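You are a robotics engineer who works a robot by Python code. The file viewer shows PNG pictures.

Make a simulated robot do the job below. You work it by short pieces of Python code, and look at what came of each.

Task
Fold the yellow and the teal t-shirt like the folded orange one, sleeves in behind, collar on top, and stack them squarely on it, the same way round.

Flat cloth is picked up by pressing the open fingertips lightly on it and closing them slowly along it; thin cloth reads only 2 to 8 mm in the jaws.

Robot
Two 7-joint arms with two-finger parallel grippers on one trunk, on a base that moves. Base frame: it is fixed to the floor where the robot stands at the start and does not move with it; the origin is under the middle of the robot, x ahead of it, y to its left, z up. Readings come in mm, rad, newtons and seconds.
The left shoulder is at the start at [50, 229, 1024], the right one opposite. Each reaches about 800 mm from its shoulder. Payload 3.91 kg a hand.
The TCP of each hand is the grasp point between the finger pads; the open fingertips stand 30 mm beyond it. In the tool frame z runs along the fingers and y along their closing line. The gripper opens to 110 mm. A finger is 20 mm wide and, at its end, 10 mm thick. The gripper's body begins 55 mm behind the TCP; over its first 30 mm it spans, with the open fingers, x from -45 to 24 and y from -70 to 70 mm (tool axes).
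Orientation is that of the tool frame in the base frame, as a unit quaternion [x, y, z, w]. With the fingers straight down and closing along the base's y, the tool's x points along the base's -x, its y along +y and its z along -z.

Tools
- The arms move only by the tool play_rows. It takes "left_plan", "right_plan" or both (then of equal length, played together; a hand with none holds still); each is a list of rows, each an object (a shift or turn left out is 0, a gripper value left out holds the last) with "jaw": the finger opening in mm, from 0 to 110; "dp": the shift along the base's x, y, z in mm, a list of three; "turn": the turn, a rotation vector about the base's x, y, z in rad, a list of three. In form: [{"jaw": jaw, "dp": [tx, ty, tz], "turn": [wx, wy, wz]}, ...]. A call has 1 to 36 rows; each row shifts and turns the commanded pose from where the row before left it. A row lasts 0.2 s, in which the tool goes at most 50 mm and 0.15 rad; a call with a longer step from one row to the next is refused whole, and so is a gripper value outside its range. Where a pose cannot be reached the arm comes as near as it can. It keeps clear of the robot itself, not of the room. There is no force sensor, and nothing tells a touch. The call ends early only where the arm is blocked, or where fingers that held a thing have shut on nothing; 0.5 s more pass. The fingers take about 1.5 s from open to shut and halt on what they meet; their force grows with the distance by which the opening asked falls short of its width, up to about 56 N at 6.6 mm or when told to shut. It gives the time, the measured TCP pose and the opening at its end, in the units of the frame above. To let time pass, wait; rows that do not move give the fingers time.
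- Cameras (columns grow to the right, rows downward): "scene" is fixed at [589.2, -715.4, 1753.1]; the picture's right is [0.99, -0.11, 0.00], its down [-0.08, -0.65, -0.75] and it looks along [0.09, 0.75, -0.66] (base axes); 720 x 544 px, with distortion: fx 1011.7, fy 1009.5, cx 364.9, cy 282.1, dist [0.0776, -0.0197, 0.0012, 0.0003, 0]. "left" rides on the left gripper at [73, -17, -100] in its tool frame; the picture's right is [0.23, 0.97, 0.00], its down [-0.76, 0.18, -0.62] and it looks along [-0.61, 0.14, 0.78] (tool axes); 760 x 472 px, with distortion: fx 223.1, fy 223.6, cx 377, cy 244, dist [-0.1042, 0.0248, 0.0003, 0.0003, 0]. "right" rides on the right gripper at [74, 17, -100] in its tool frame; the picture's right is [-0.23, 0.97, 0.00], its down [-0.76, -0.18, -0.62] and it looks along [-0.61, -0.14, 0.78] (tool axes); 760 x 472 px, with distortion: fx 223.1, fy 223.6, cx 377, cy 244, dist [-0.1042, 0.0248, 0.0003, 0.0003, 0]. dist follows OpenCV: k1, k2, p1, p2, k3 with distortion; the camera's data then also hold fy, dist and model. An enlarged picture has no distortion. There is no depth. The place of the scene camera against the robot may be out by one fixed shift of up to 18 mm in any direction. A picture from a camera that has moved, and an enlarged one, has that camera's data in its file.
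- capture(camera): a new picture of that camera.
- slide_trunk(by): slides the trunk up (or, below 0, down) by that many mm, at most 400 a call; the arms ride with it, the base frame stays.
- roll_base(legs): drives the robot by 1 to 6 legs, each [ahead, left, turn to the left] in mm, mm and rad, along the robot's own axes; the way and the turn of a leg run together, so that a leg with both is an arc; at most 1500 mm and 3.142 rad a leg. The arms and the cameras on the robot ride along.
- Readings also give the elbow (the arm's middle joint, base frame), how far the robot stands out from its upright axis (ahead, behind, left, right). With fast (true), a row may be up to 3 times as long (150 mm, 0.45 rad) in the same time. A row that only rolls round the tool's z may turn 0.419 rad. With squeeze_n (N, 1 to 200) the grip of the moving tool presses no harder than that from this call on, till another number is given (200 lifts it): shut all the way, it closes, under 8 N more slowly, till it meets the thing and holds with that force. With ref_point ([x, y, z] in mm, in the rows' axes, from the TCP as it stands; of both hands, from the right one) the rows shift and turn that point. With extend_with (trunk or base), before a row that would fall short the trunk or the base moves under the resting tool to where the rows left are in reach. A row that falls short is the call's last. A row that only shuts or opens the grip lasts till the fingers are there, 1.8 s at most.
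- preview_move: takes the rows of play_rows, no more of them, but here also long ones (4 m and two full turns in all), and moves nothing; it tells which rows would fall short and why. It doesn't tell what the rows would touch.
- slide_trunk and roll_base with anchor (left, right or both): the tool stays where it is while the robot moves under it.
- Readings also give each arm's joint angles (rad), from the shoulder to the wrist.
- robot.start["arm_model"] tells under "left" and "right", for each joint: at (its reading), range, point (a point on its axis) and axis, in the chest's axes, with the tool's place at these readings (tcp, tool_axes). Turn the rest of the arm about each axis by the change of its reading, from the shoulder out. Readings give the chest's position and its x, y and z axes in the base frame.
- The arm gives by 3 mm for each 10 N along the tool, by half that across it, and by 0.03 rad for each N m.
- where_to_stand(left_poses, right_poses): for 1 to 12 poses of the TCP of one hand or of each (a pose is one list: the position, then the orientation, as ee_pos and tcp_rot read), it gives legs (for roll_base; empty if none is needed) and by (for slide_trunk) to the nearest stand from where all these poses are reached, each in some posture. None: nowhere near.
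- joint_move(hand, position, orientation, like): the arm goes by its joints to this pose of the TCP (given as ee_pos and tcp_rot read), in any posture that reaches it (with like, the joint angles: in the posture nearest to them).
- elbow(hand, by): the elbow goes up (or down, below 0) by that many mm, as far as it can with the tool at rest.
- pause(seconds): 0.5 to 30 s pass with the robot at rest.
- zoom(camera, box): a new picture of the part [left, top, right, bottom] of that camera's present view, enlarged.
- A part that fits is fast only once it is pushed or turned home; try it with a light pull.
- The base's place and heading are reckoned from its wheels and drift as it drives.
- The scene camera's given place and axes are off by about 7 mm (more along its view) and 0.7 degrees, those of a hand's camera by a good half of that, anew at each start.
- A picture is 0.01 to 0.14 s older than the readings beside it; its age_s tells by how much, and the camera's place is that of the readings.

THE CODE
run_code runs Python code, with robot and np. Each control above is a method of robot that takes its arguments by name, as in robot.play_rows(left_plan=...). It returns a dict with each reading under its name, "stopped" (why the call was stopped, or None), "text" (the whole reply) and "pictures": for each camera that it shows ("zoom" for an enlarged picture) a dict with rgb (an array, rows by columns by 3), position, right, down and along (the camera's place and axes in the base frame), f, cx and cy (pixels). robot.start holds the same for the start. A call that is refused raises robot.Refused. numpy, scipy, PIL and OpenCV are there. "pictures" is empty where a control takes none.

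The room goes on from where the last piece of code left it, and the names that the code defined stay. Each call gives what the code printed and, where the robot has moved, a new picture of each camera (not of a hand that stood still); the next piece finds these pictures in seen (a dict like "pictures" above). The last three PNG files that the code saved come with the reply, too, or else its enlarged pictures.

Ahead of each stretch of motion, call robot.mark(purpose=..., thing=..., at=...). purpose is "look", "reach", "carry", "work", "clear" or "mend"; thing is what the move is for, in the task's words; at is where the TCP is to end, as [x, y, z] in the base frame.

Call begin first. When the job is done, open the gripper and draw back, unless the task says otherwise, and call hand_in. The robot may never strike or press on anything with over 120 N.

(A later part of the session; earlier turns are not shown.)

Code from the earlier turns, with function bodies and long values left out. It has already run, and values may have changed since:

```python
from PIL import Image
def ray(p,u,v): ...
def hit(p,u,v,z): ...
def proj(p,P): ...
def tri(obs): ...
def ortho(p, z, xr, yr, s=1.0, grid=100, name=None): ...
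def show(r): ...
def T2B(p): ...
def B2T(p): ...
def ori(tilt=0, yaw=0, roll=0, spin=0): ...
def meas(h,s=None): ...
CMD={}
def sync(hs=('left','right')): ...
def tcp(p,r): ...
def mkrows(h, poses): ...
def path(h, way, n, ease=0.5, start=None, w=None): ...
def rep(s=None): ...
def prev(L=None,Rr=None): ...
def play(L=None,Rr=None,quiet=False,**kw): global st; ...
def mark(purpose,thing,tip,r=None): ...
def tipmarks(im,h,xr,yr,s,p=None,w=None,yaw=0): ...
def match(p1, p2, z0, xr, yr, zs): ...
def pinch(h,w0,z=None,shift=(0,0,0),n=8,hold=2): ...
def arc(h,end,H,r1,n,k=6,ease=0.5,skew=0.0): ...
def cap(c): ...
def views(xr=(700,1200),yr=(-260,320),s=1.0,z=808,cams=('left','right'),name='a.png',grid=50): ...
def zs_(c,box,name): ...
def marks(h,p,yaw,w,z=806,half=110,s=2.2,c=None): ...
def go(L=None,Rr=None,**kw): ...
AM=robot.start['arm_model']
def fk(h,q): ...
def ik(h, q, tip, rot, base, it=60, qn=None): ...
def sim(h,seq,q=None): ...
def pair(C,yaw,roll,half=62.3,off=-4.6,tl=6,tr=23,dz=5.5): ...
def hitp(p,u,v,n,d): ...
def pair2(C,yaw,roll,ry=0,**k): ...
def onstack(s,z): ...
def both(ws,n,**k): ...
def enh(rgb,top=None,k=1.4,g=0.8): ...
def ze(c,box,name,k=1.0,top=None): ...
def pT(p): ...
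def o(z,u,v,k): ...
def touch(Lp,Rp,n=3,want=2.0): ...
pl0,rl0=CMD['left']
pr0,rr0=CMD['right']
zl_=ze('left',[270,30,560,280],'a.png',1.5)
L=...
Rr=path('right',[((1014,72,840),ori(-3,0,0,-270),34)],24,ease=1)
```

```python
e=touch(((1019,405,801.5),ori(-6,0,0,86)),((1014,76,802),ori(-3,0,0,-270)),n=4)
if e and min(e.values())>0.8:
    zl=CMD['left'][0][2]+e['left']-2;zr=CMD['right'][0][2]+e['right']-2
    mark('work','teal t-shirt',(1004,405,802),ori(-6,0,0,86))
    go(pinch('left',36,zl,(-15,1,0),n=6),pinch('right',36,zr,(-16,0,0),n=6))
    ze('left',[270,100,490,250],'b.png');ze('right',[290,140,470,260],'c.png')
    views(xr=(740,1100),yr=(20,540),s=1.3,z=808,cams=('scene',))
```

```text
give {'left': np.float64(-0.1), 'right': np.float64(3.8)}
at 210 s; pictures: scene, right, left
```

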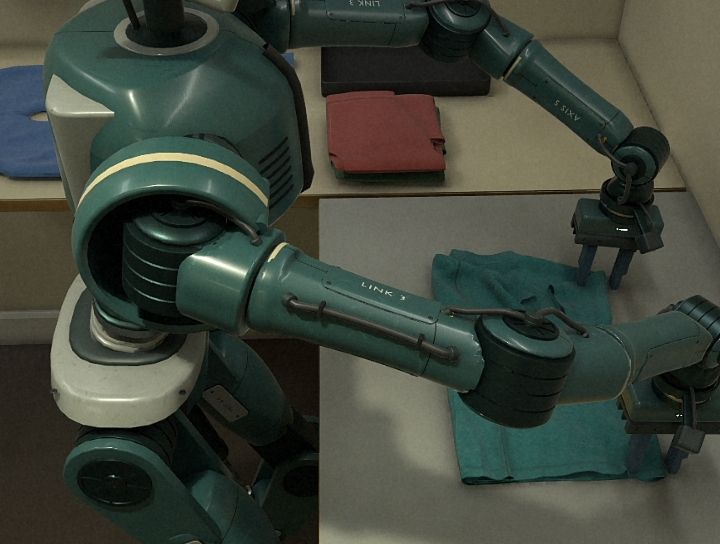

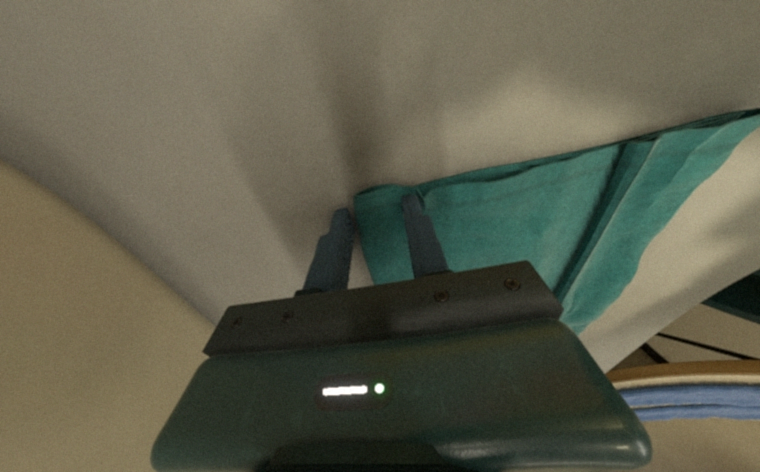

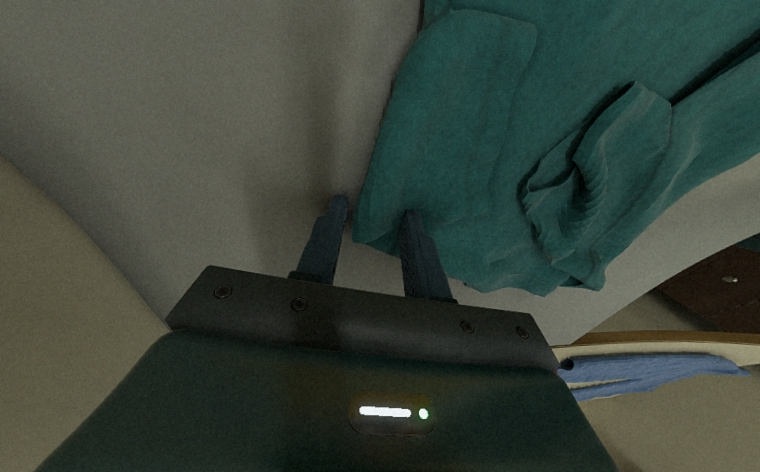

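```python
e=touch(((1016,405,798.3),ori(-6,0,0,86)),((1014,76,803.8),ori(-3,0,0,-270)),n=1)
if e and min(e.values())>0.8:
    zl=CMD['left'][0][2]+e['left']-2;zr=CMD['right'][0][2]+e['right']-2
    mark('work','teal t-shirt',(1001,405,800),ori(-6,0,0,86))
    go(pinch('left',36,zl,(-15,1,0),n=6),pinch('right',36,zr,(-16,0,0),n=6))
    ze('left',[270,100,490,250],'b.png');ze('right',[290,140,470,260],'c.png')
    views(xr=(740,1100),yr=(20,540),s=1.3,z=808,cams=('scene',))
```

```text
give {'left': np.float64(2.6), 'right': np.float64(2.2)}
t 211.9 stopped None chest [ 455.  252. 1190.]
left tip [1001.6  405.6  801.8] err [ 0.6 -0.4  2.9] rot err [-0.3 -0.2  0.3] w 3.4 elb [ 805.  562. 1155.] q [1.484, 0.328, -2.051, 1.04, -1.302, 1.169, -0.977]
right tip [999.4  76.1 806.6] err [1.4 0.1 2.7] rot err [-0.1 -0.4  0. ] w 2.8 elb [ 789.  -92. 1140.] q [1.415, 0.435, -1.869, 1.147, -1.52, 1.216, 2.281]
at 212 s; pictures: scene, right, left, b.png, c.png, a.png
```

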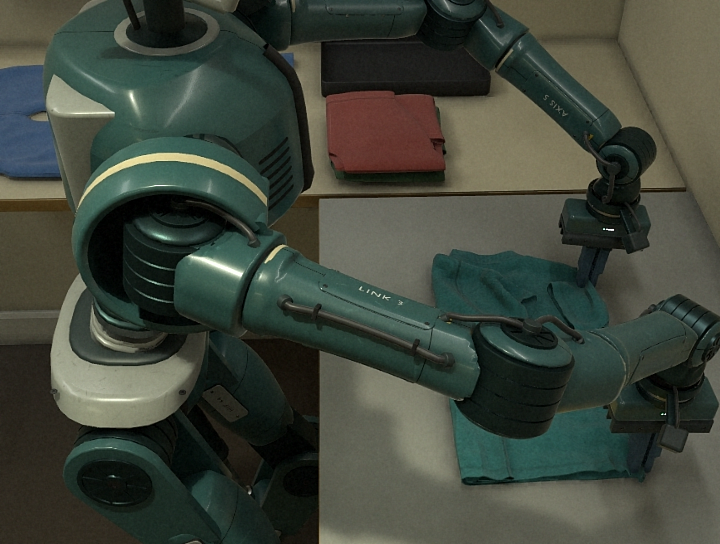

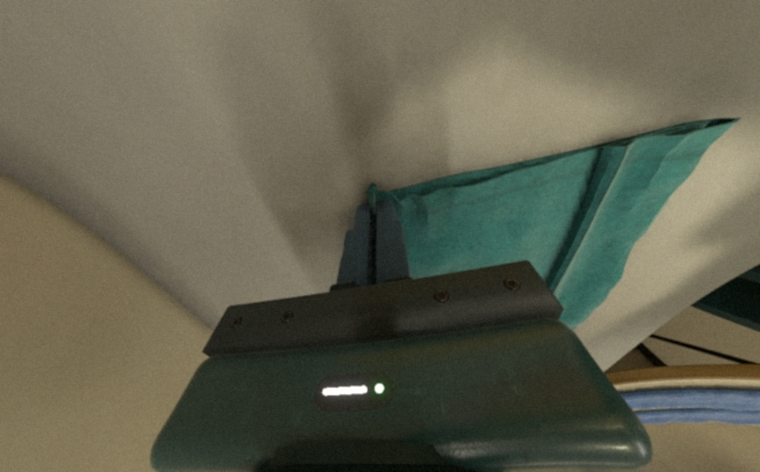

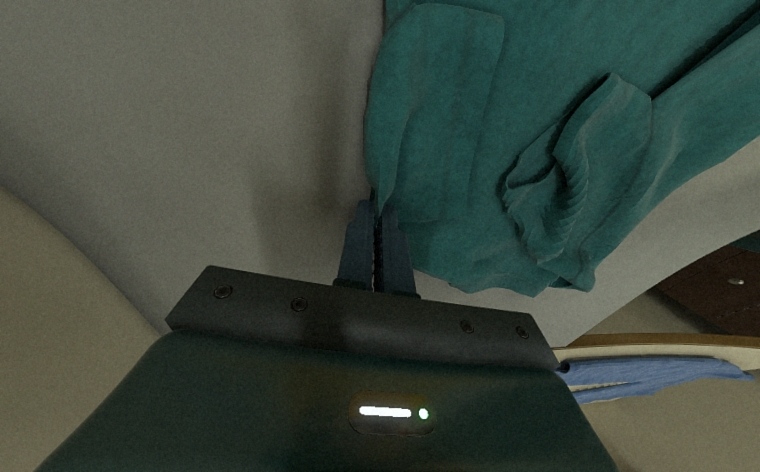

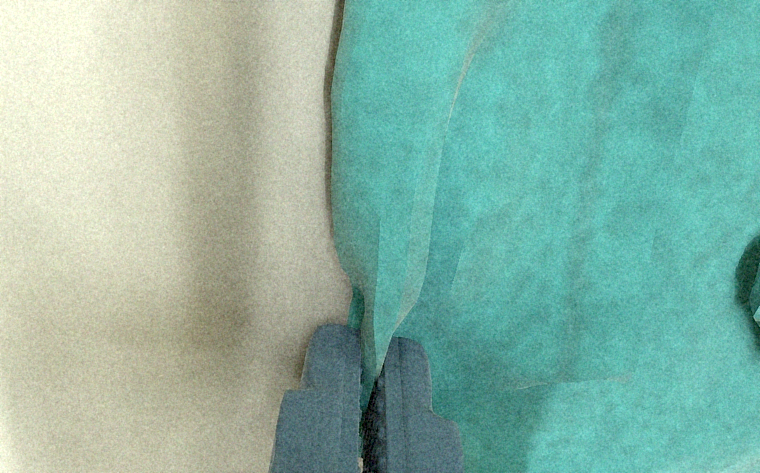

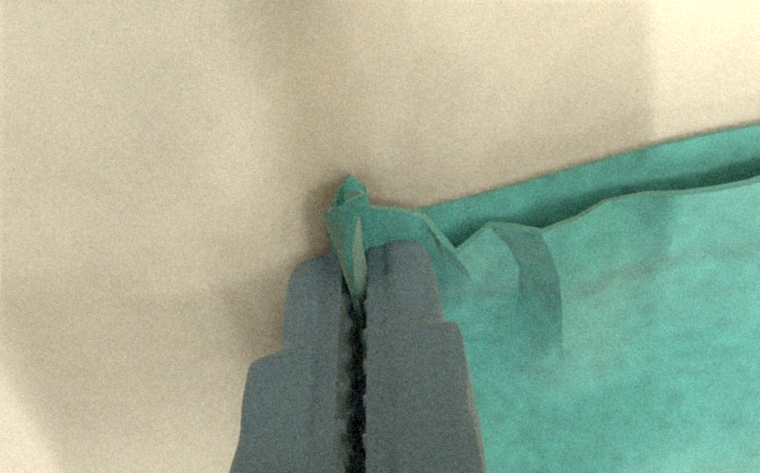

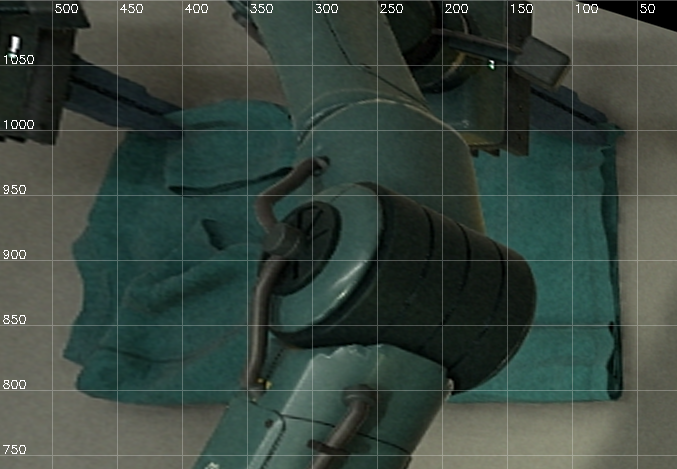

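```python
L=arc('left',(936,405,826),17,ori(30,0,0,88),10,k=8)
Rr=arc('right',(953,76,818),12,ori(32,0,0,-276),10,k=8)
mark('work','teal t-shirt',(936,405,826),ori(30,0,0,88))
if go(L,Rr):
    views(xr=(740,1060),yr=(20,540),s=1.0,z=810,cams=('scene','left','right'))
    ze('left',[200,0,560,280],'b.png',1.2)
```

```text
t 214.4 stopped None chest [ 455.  252. 1192.]
left tip [935.8 404.9 826. ] err [-0.2 -0.1 -0. ] rot err [0.  0.1 0.2] w 3.4 elb [ 767.  651. 1178.] q [1.562, 0.637, -2.173, 1.963, -2.452, 1.026, 0.136]
right tip [952.8  75.5 818. ] err [-0.2 -0.5  0. ] rot err [-0.1  0.1 -0.2] w 2.8 elb [ 706. -185. 1077.] q [1.054, 0.789, -1.566, 1.909, -2.597, 1.183, 3.014]
at 214 s; pictures: scene, right, left, a.png, b.png
```

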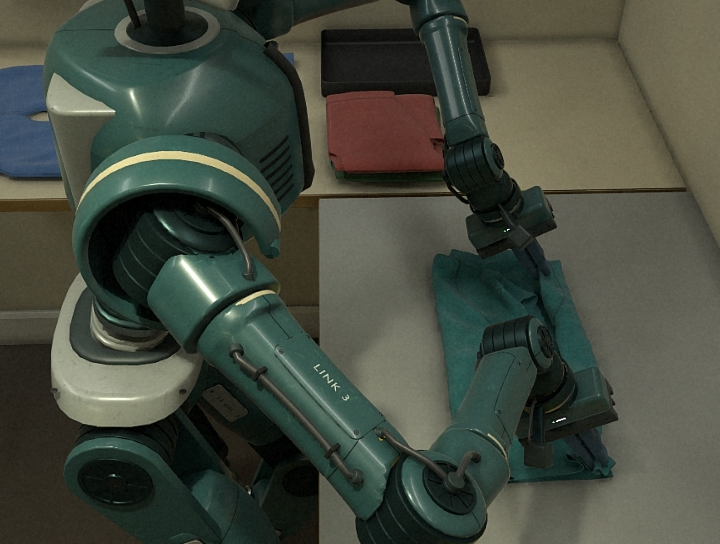

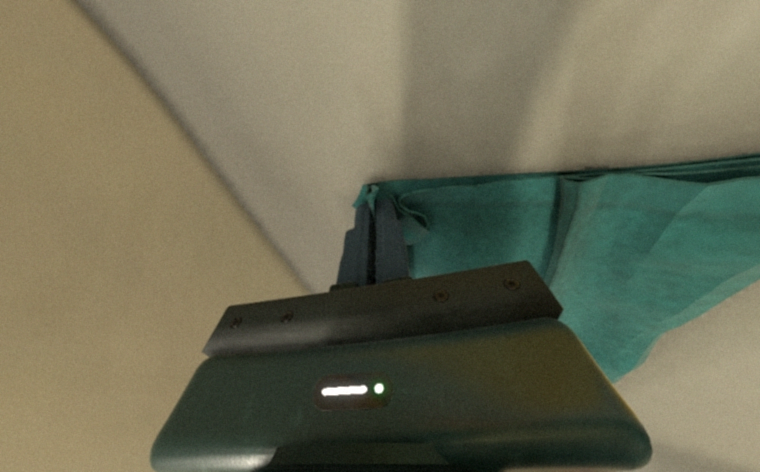

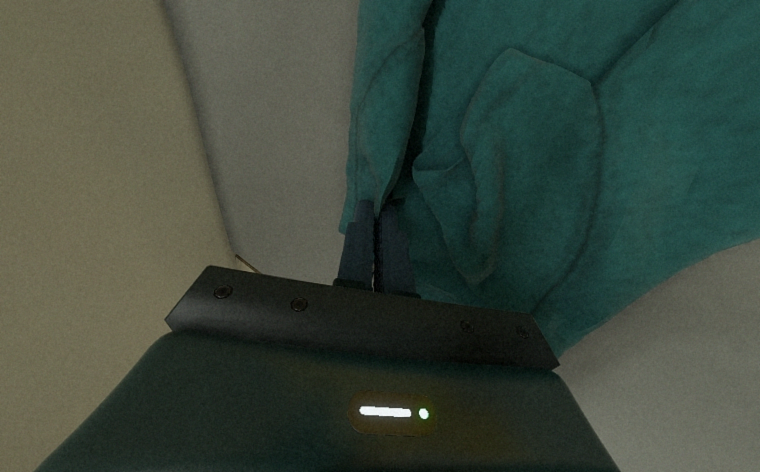

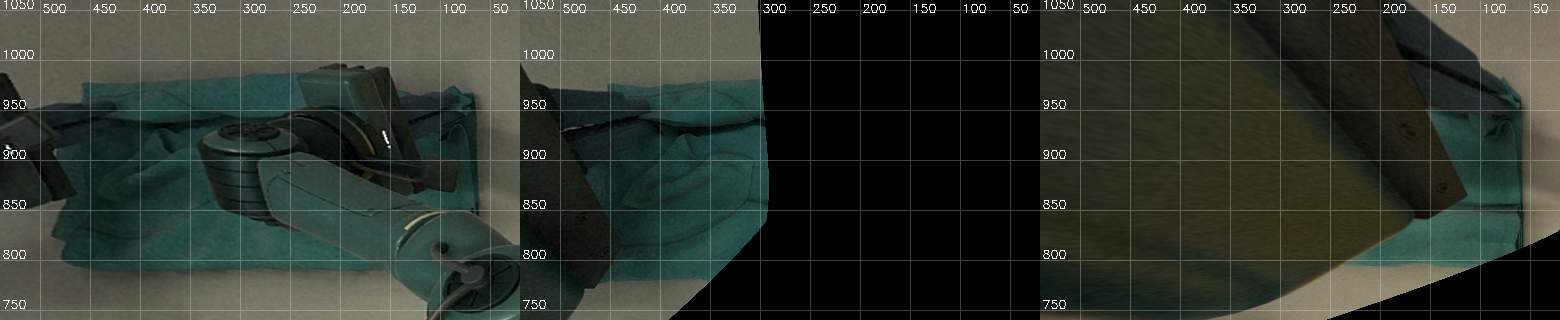

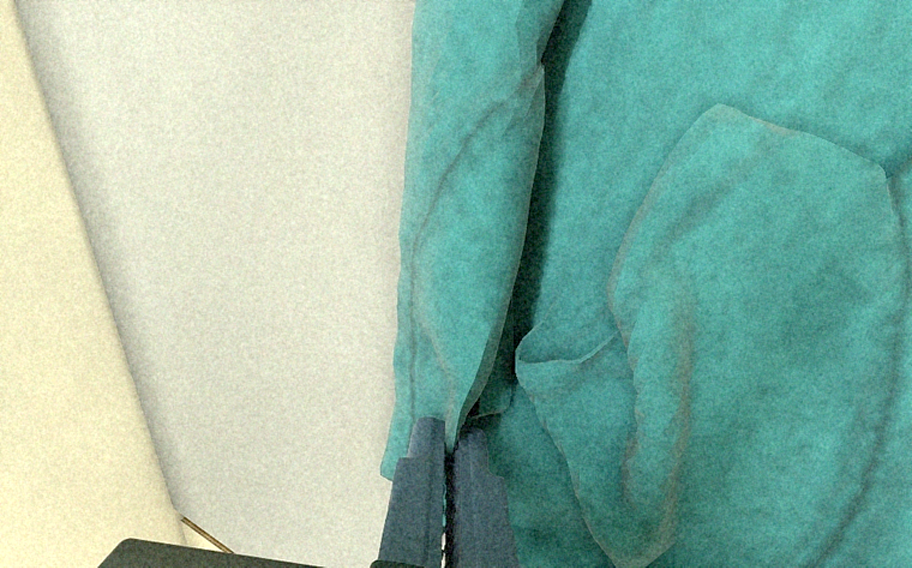

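```python
L=path('left',[((914,408,824),ori(32,0,0,88))],3,ease=0.5)
Rr=path('right',[((943,73,817),ori(30,0,0,-273))],3,ease=0.5)
if go(L,Rr):
    views(xr=(740,1060),yr=(20,540),s=1.4,z=810,cams=('scene','left'))
```

```text
t 215.7 stopped None chest [ 455.  252. 1192.]
left tip [913.8 408.1 824. ] err [-0.2  0.1 -0. ] rot err [-0.1  0.2  0.2] w 3.4 elb [ 760.  659. 1171.] q [1.534, 0.672, -2.185, 2.053, -2.566, 1.082, 0.215]
right tip [942.9  72.2 816.7] err [-0.1 -0.8 -0.3] rot err [-0.2 -0.1  0.1] w 2.8 elb [ 698. -188. 1071.] q [1.009, 0.806, -1.511, 1.93, -2.574, 1.208, 2.916]
at 216 s; pictures: scene, right, left, a.png
```

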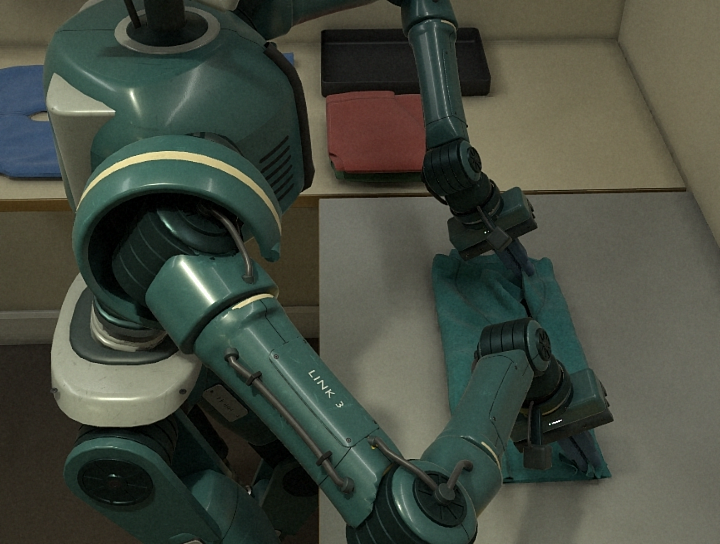

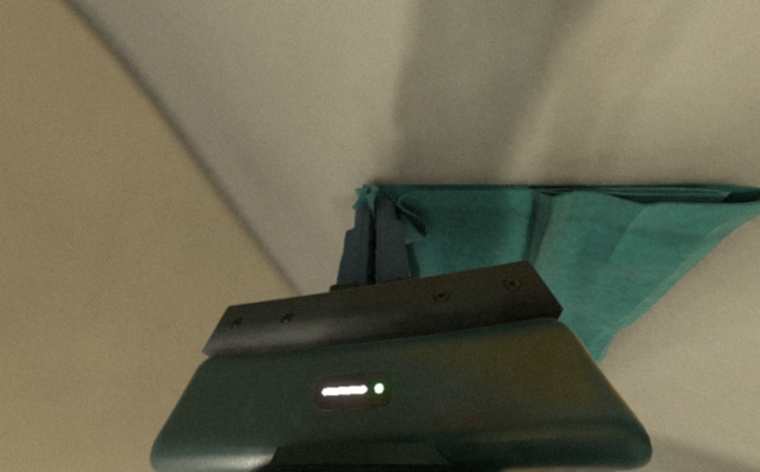

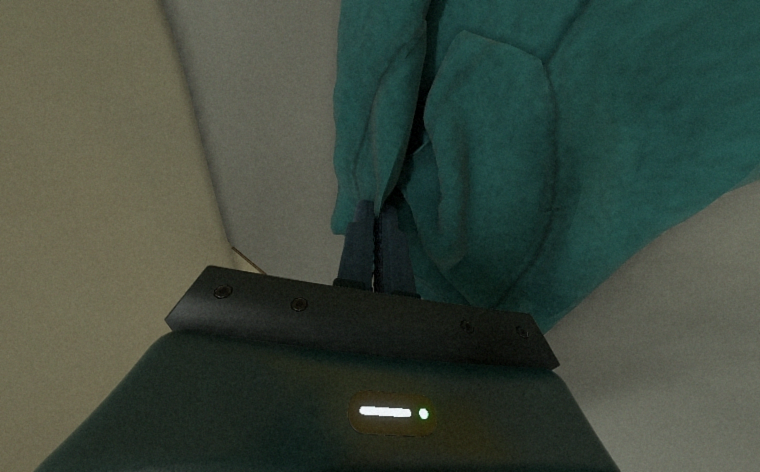

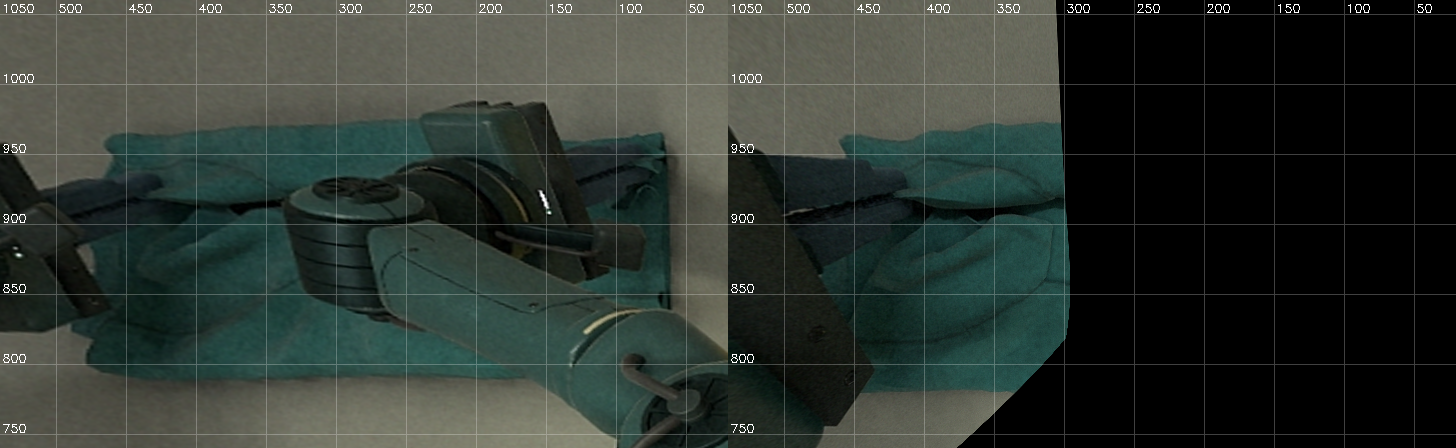

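```python
pl0,rl0=CMD['left'];pr0,rr0=CMD['right']
L=[(pl0,rl0,16),(pl0+[0,0,2],rl0,None)];Rr=[(pr0,rr0,14),(pr0+[0,0,1],rr0,None)]
L+=path('left',[((895,408,826),ori(26,0,0,88)),((876,408,832),ori(18,0,0,88)),((880,380,900),ori(8,0,0,92),40)],10,ease=0.4,start=L[-1][:2],w=[.3,.58,1])
Rr+=path('right',[((922,73,818),ori(22,0,0,-270)),((902,73,824),ori(14,0,0,-268)),((860,40,890),ori(6,0,0,-255),40)],10,ease=0.4,start=Rr[-1][:2],w=[.3,.58,1])
mark('clear','teal t-shirt',(880,380,900),ori(8,0,0,92))
if go(L,Rr):
    views(xr=(740,1060),yr=(20,540),s=1.0,z=810,cams=('scene','left','right'))
    ze('left',[200,0,600,300],'b.png',1.2)
```

```text
t 218.8 stopped None chest [ 455.  252. 1191.]
left tip [879.8 379.5 900.2] err [-0.2 -0.5  0.2] rot err [-0.  0.  0.] w 40.3 elb [ 767.  646. 1232.] q [1.758, 0.623, -2.039, 1.995, -1.723, 1.155, -0.134]
right tip [859.8  39.4 889.7] err [-0.2 -0.6 -0.3] rot err [ 0.2 -0.1 -0.3] w 39.8 elb [ 685. -221. 1127.] q [1.22, 0.96, -1.447, 2.082, -1.918, 1.475, 2.428]
at 219 s; pictures: scene, right, left, a.png, b.png
```

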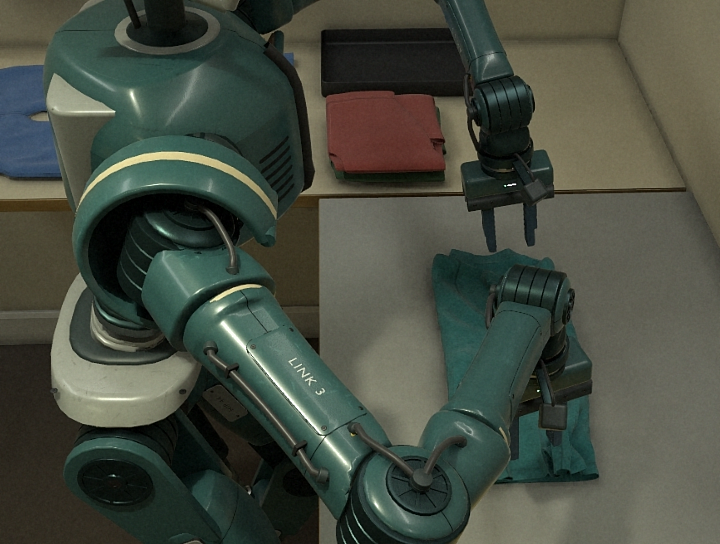

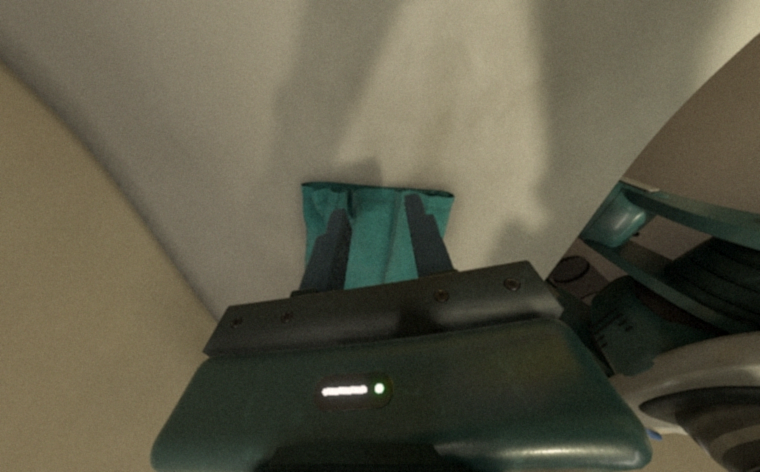

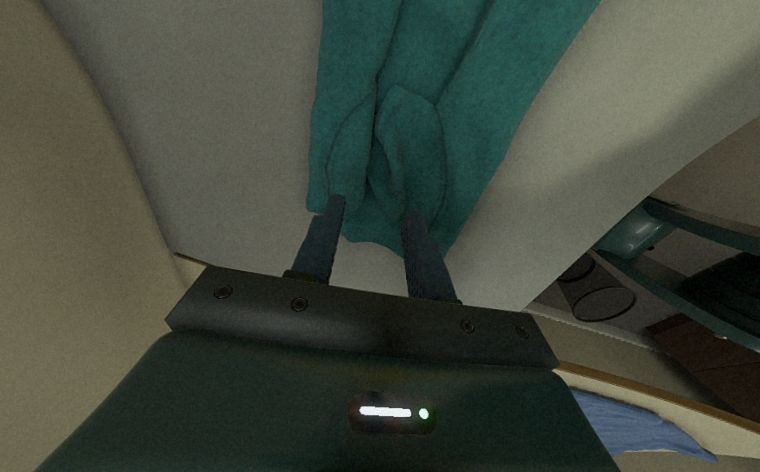

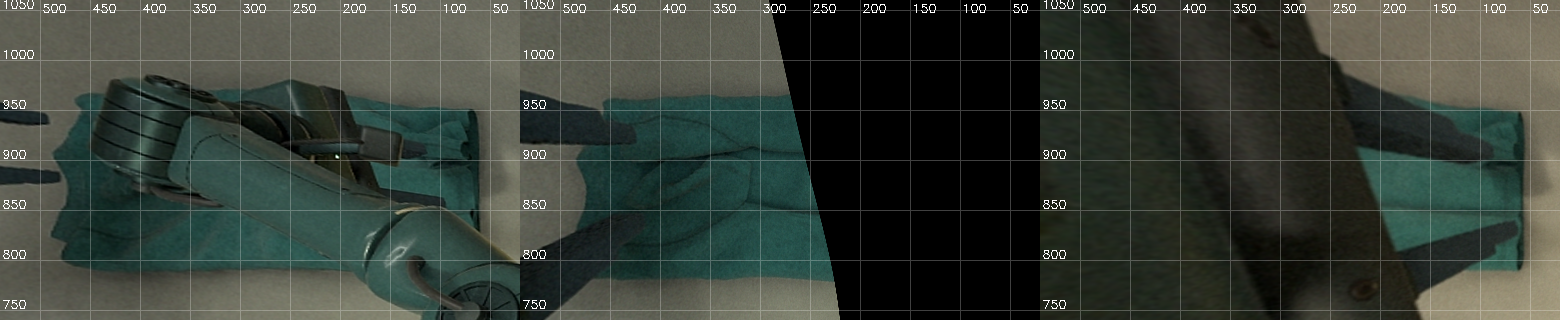

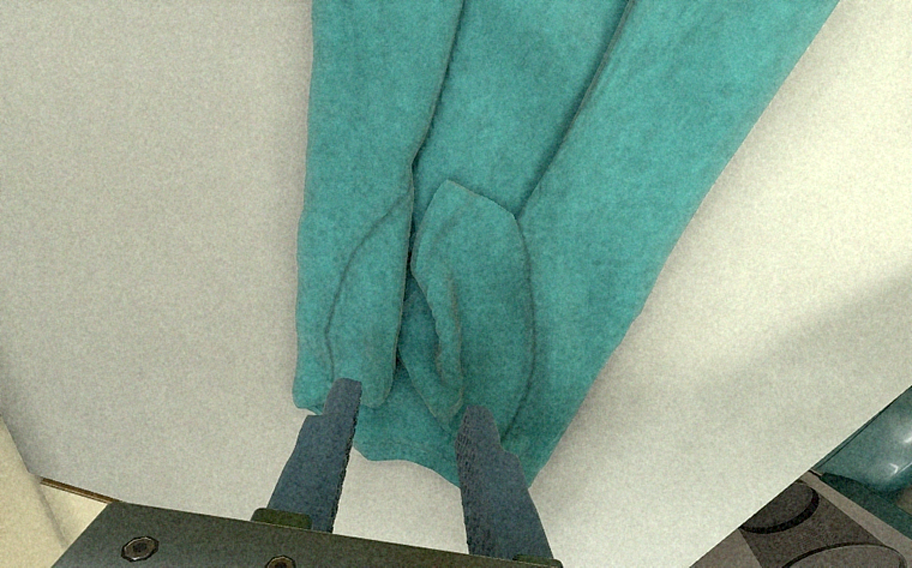

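```python
rep()
```

```text
t 218.8 stopped None chest [ 455.  252. 1191.]
left tip [879.8 379.5 900.2] err [-0.2 -0.5  0.2] rot err [-0.  0.  0.] w 40.3 elb [ 767.  646. 1232.] q [1.758, 0.623, -2.039, 1.995, -1.723, 1.155, -0.134]
right tip [859.8  39.4 889.7] err [-0.2 -0.6 -0.3] rot err [ 0.2 -0.1 -0.3] w 39.8 elb [ 685. -221. 1127.] q [1.22, 0.96, -1.447, 2.082, -1.918, 1.475, 2.428]
at 219 s; pictures: none, as the robot has not moved
```

```python
p=cap('scene');Image.fromarray(p['rgb']).resize((1440,1088),Image.LANCZOS).save('s.png')
views(xr=(700,1050),yr=(0,550),s=1.4,z=808,cams=('left','right'),name='a.png')
views(xr=(620,1200),yr=(-490,560),s=1.2,z=808,cams=('scene',),name='b.png')
```

```text
at 219 s; pictures: s.png, a.png, b.png
```

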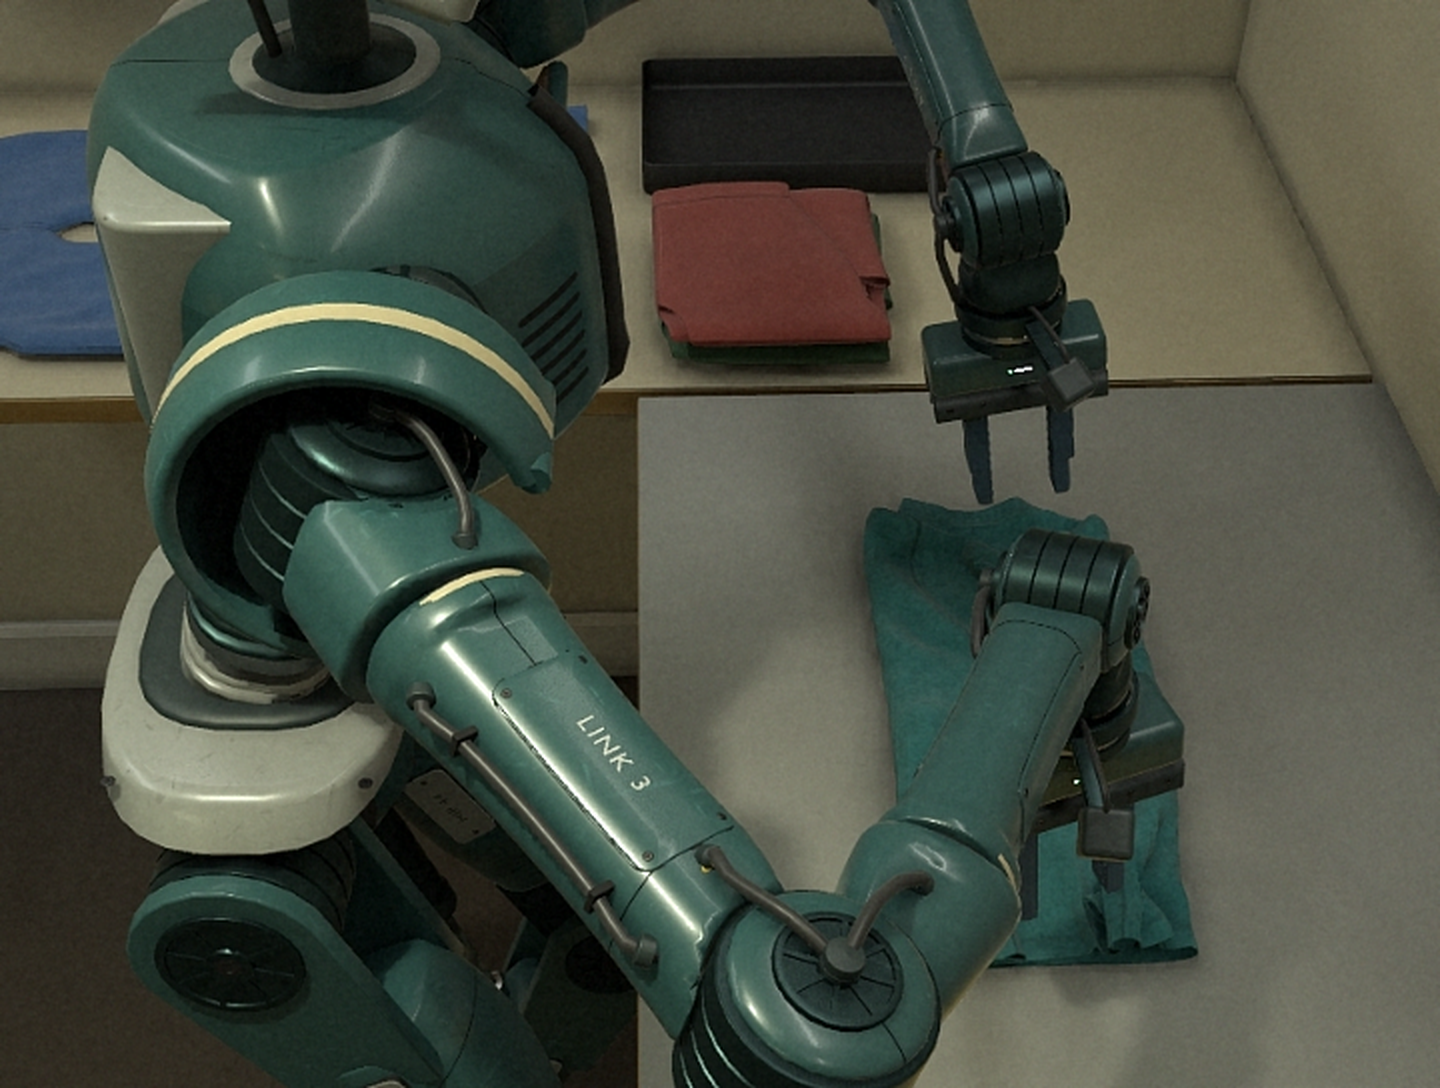

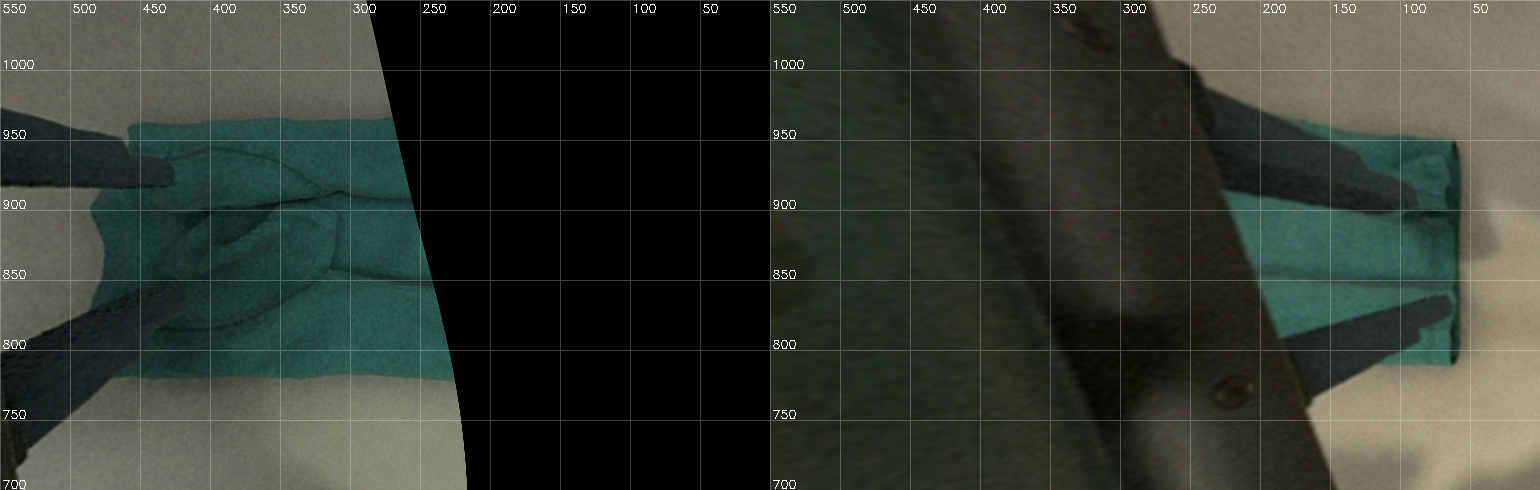

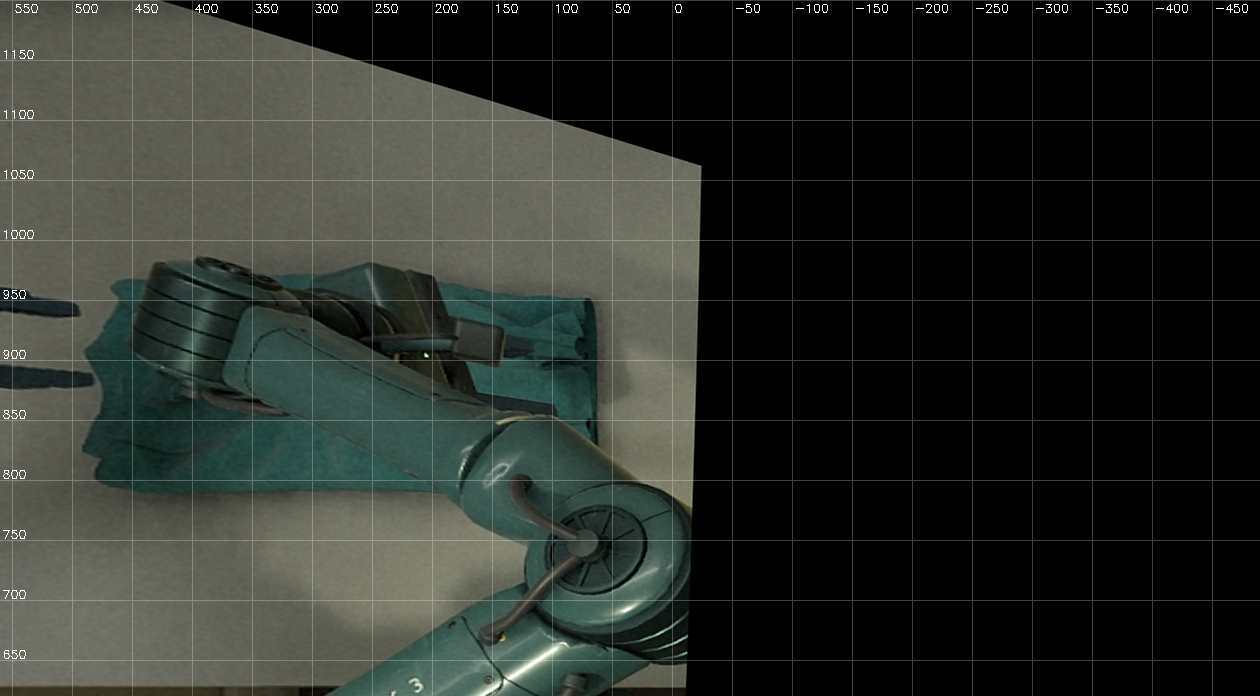

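```python
pr=cap('right');Image.fromarray(enh(pr['rgb'],None,1.0)).resize((1520,944),Image.LANCZOS).save('r.png')
zs1=ze('scene',[470,390,620,500],'z1.png')
pl=cap('left');Image.fromarray(enh(pl['rgb'],None,1.0)).resize((1520,944),Image.LANCZOS).save('l.png')
```

```text
at 219 s; pictures: r.png, z1.png, l.png
```

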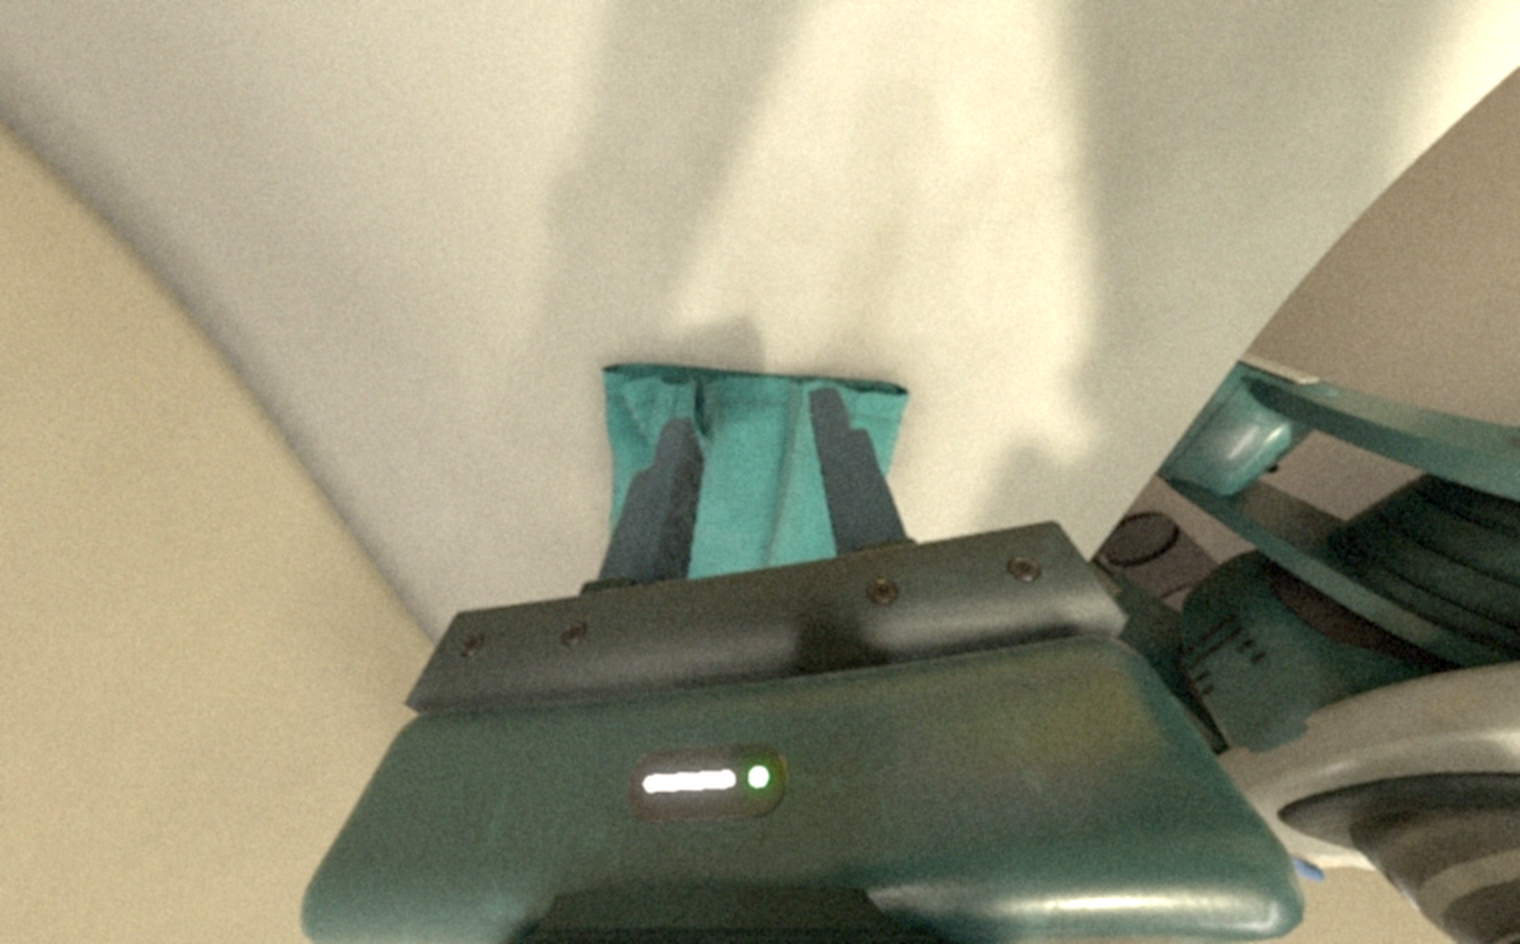

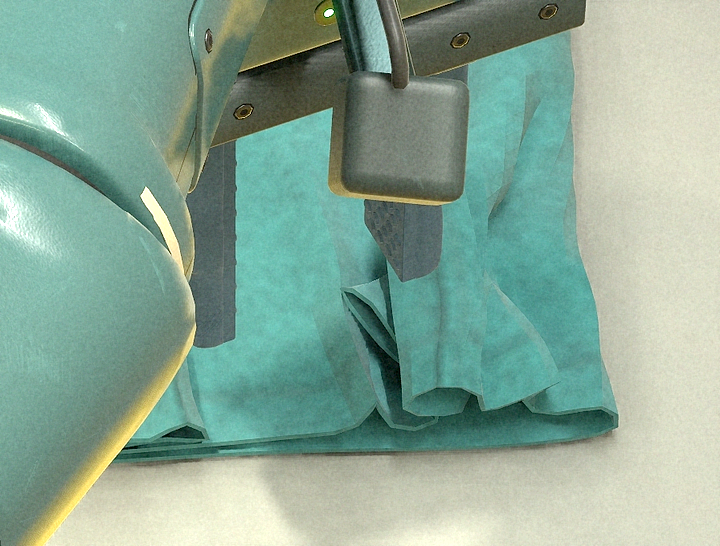

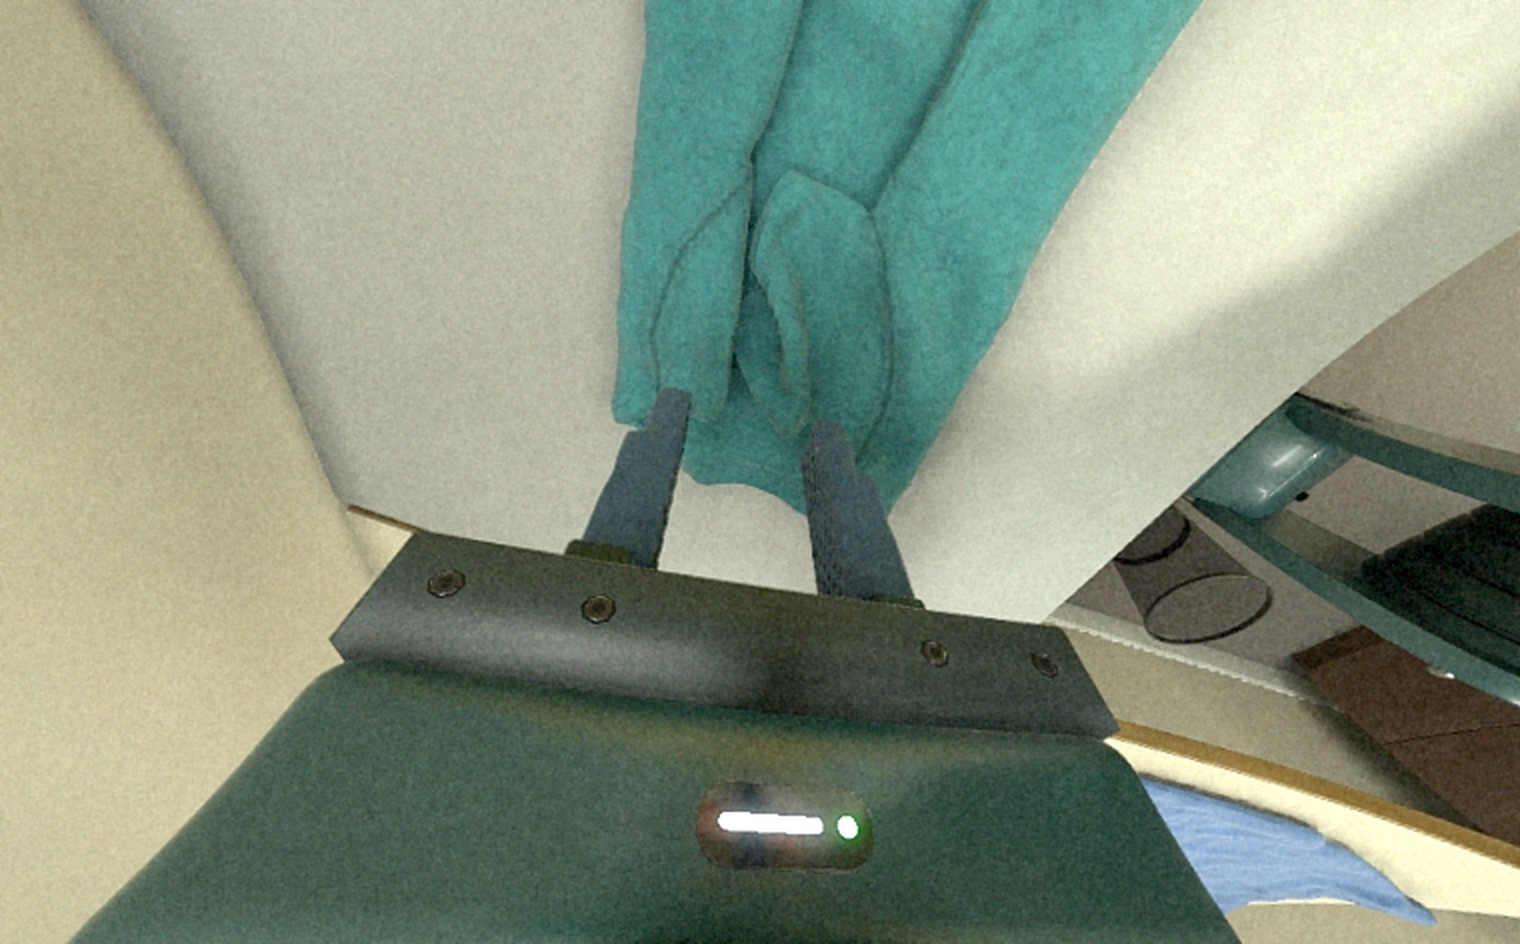

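```python
print(AM['left']['range'],AM['right']['range'])
cz=1191
for bv in (252,200,150,110):
    print('--- base v',bv)
    b=(455,bv,0,cz)
    sim('left',[((900,250,900),ori(8,0,0,45),b),((918,62,803),ori(6,0,8),b)])
    sim('right',[((830,0,900),ori(12,0,0,-170),b),((820,0,900),ori(16,0,0,-85),b),((812,62,806),ori(23,0,8),b)])
```

```text
[[-1.15192, 2.96706], [-0.40143, 2.56563], [-2.56563, 2.56563], [0.03491, 2.51327], [-2.86234, 2.86234], [-2.00713, 2.00713], [-3.00197, 3.00197]] [[-1.15192, 2.96706], [-0.40143, 2.56563], [-2.56563, 2.56563], [0.03491, 2.51327], [-2.86234, 2.86234], [-2.00713, 2.00713], [-3.00197, 3.00197]]
--- base v 252
left [900 250 900] [ 1.85  0.13 -2.13  1.68 -1.48  1.02 -0.87] 0.0 0.0 [ 806.  504. 1265.]
left [918  62 803] [ 1.25 -0.4  -1.91  0.42 -1.71  1.36 -2.01] 143.4 0.224 [ 767.  343. 1098.]
right [830   0 900] [ 2.06  1.02 -2.44  2.28 -1.9   1.01  1.11] 0.0 0.0 [ 664. -235. 1259.]
right [820   0 900] [ 2.07  1.07 -2.48  2.37 -2.05  1.01 -0.27] 0.0 0.0 [ 654. -242. 1254.]
right [812  62 806] [ 1.73  0.79 -2.57  2.29 -2.73  0.83 -1.13] 0.0 0.0 [ 730. -190. 1210.]
--- base v 200
left [900 250 900] [ 1.88  0.28 -2.17  1.79 -1.52  0.99 -0.91] 0.0 0.0 [ 797.  498. 1272.]
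left [918  62 803] [ 1.4  -0.4  -2.08  0.75 -1.51  1.26 -1.89] 22.7 0.038 [ 778.  292. 1133.]
right [830   0 900] [ 2.03  0.81 -2.39  2.28 -1.89  0.98  1.33] 0.0 0.0 [ 713. -244. 1276.]
right [820   0 900] [ 2.04  0.82 -2.43  2.37 -2.04  0.99 -0.02] 0.0 0.0 [ 710. -246. 1277.]
right [812  62 806] [ 1.72  0.54 -2.53  2.27 -2.68  0.9  -0.93] 0.0 0.0 [ 776. -179. 1216.]
--- base v 150
left [900 250 900] [ 1.91  0.42 -2.22  1.87 -1.56  0.98 -0.97] 0.0 0.0 [ 782.  491. 1275.]
left [918  62 803] [ 1.52 -0.29 -2.17  1.04 -1.45  1.16 -1.8 ] 0.0 0.0 [ 797.  276. 1164.]
right [830   0 900] [ 1.98  0.62 -2.32  2.25 -1.86  0.98  1.48] 0.0 0.0 [ 750. -247. 1283.]
right [820   0 900] [ 1.99  0.61 -2.35  2.33 -2.01  1.    0.14] 0.0 0.0 [ 750. -245. 1285.]
right [812  62 806] [ 1.69  0.37 -2.45  2.21 -2.58  0.96 -0.86] 0.0 0.0 [ 799. -178. 1210.]
--- base v 110
left [900 250 900] [ 1.93  0.54 -2.26  1.92 -1.58  0.96 -1.03] 0.0 0.0 [ 766.  484. 1276.]
left [918  62 803] [ 1.56 -0.16 -2.18  1.2  -1.49  1.12 -1.76] 0.0 0.0 [ 808.  273. 1177.]
right [830   0 900] [ 1.95  0.48 -2.26  2.2  -1.82  0.99  1.57] 0.0 0.0 [ 772. -248. 1285.]
right [820   0 900] [ 1.96  0.46 -2.28  2.28 -1.96  1.02  0.23] 0.0 0.0 [ 773. -244. 1286.]
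right [812  62 806] [ 1.66  0.24 -2.38  2.15 -2.5   0.99 -0.84] 0.0 0.0 [ 810. -179. 1205.]
at 219 s; pictures: none, as the robot has not moved
```

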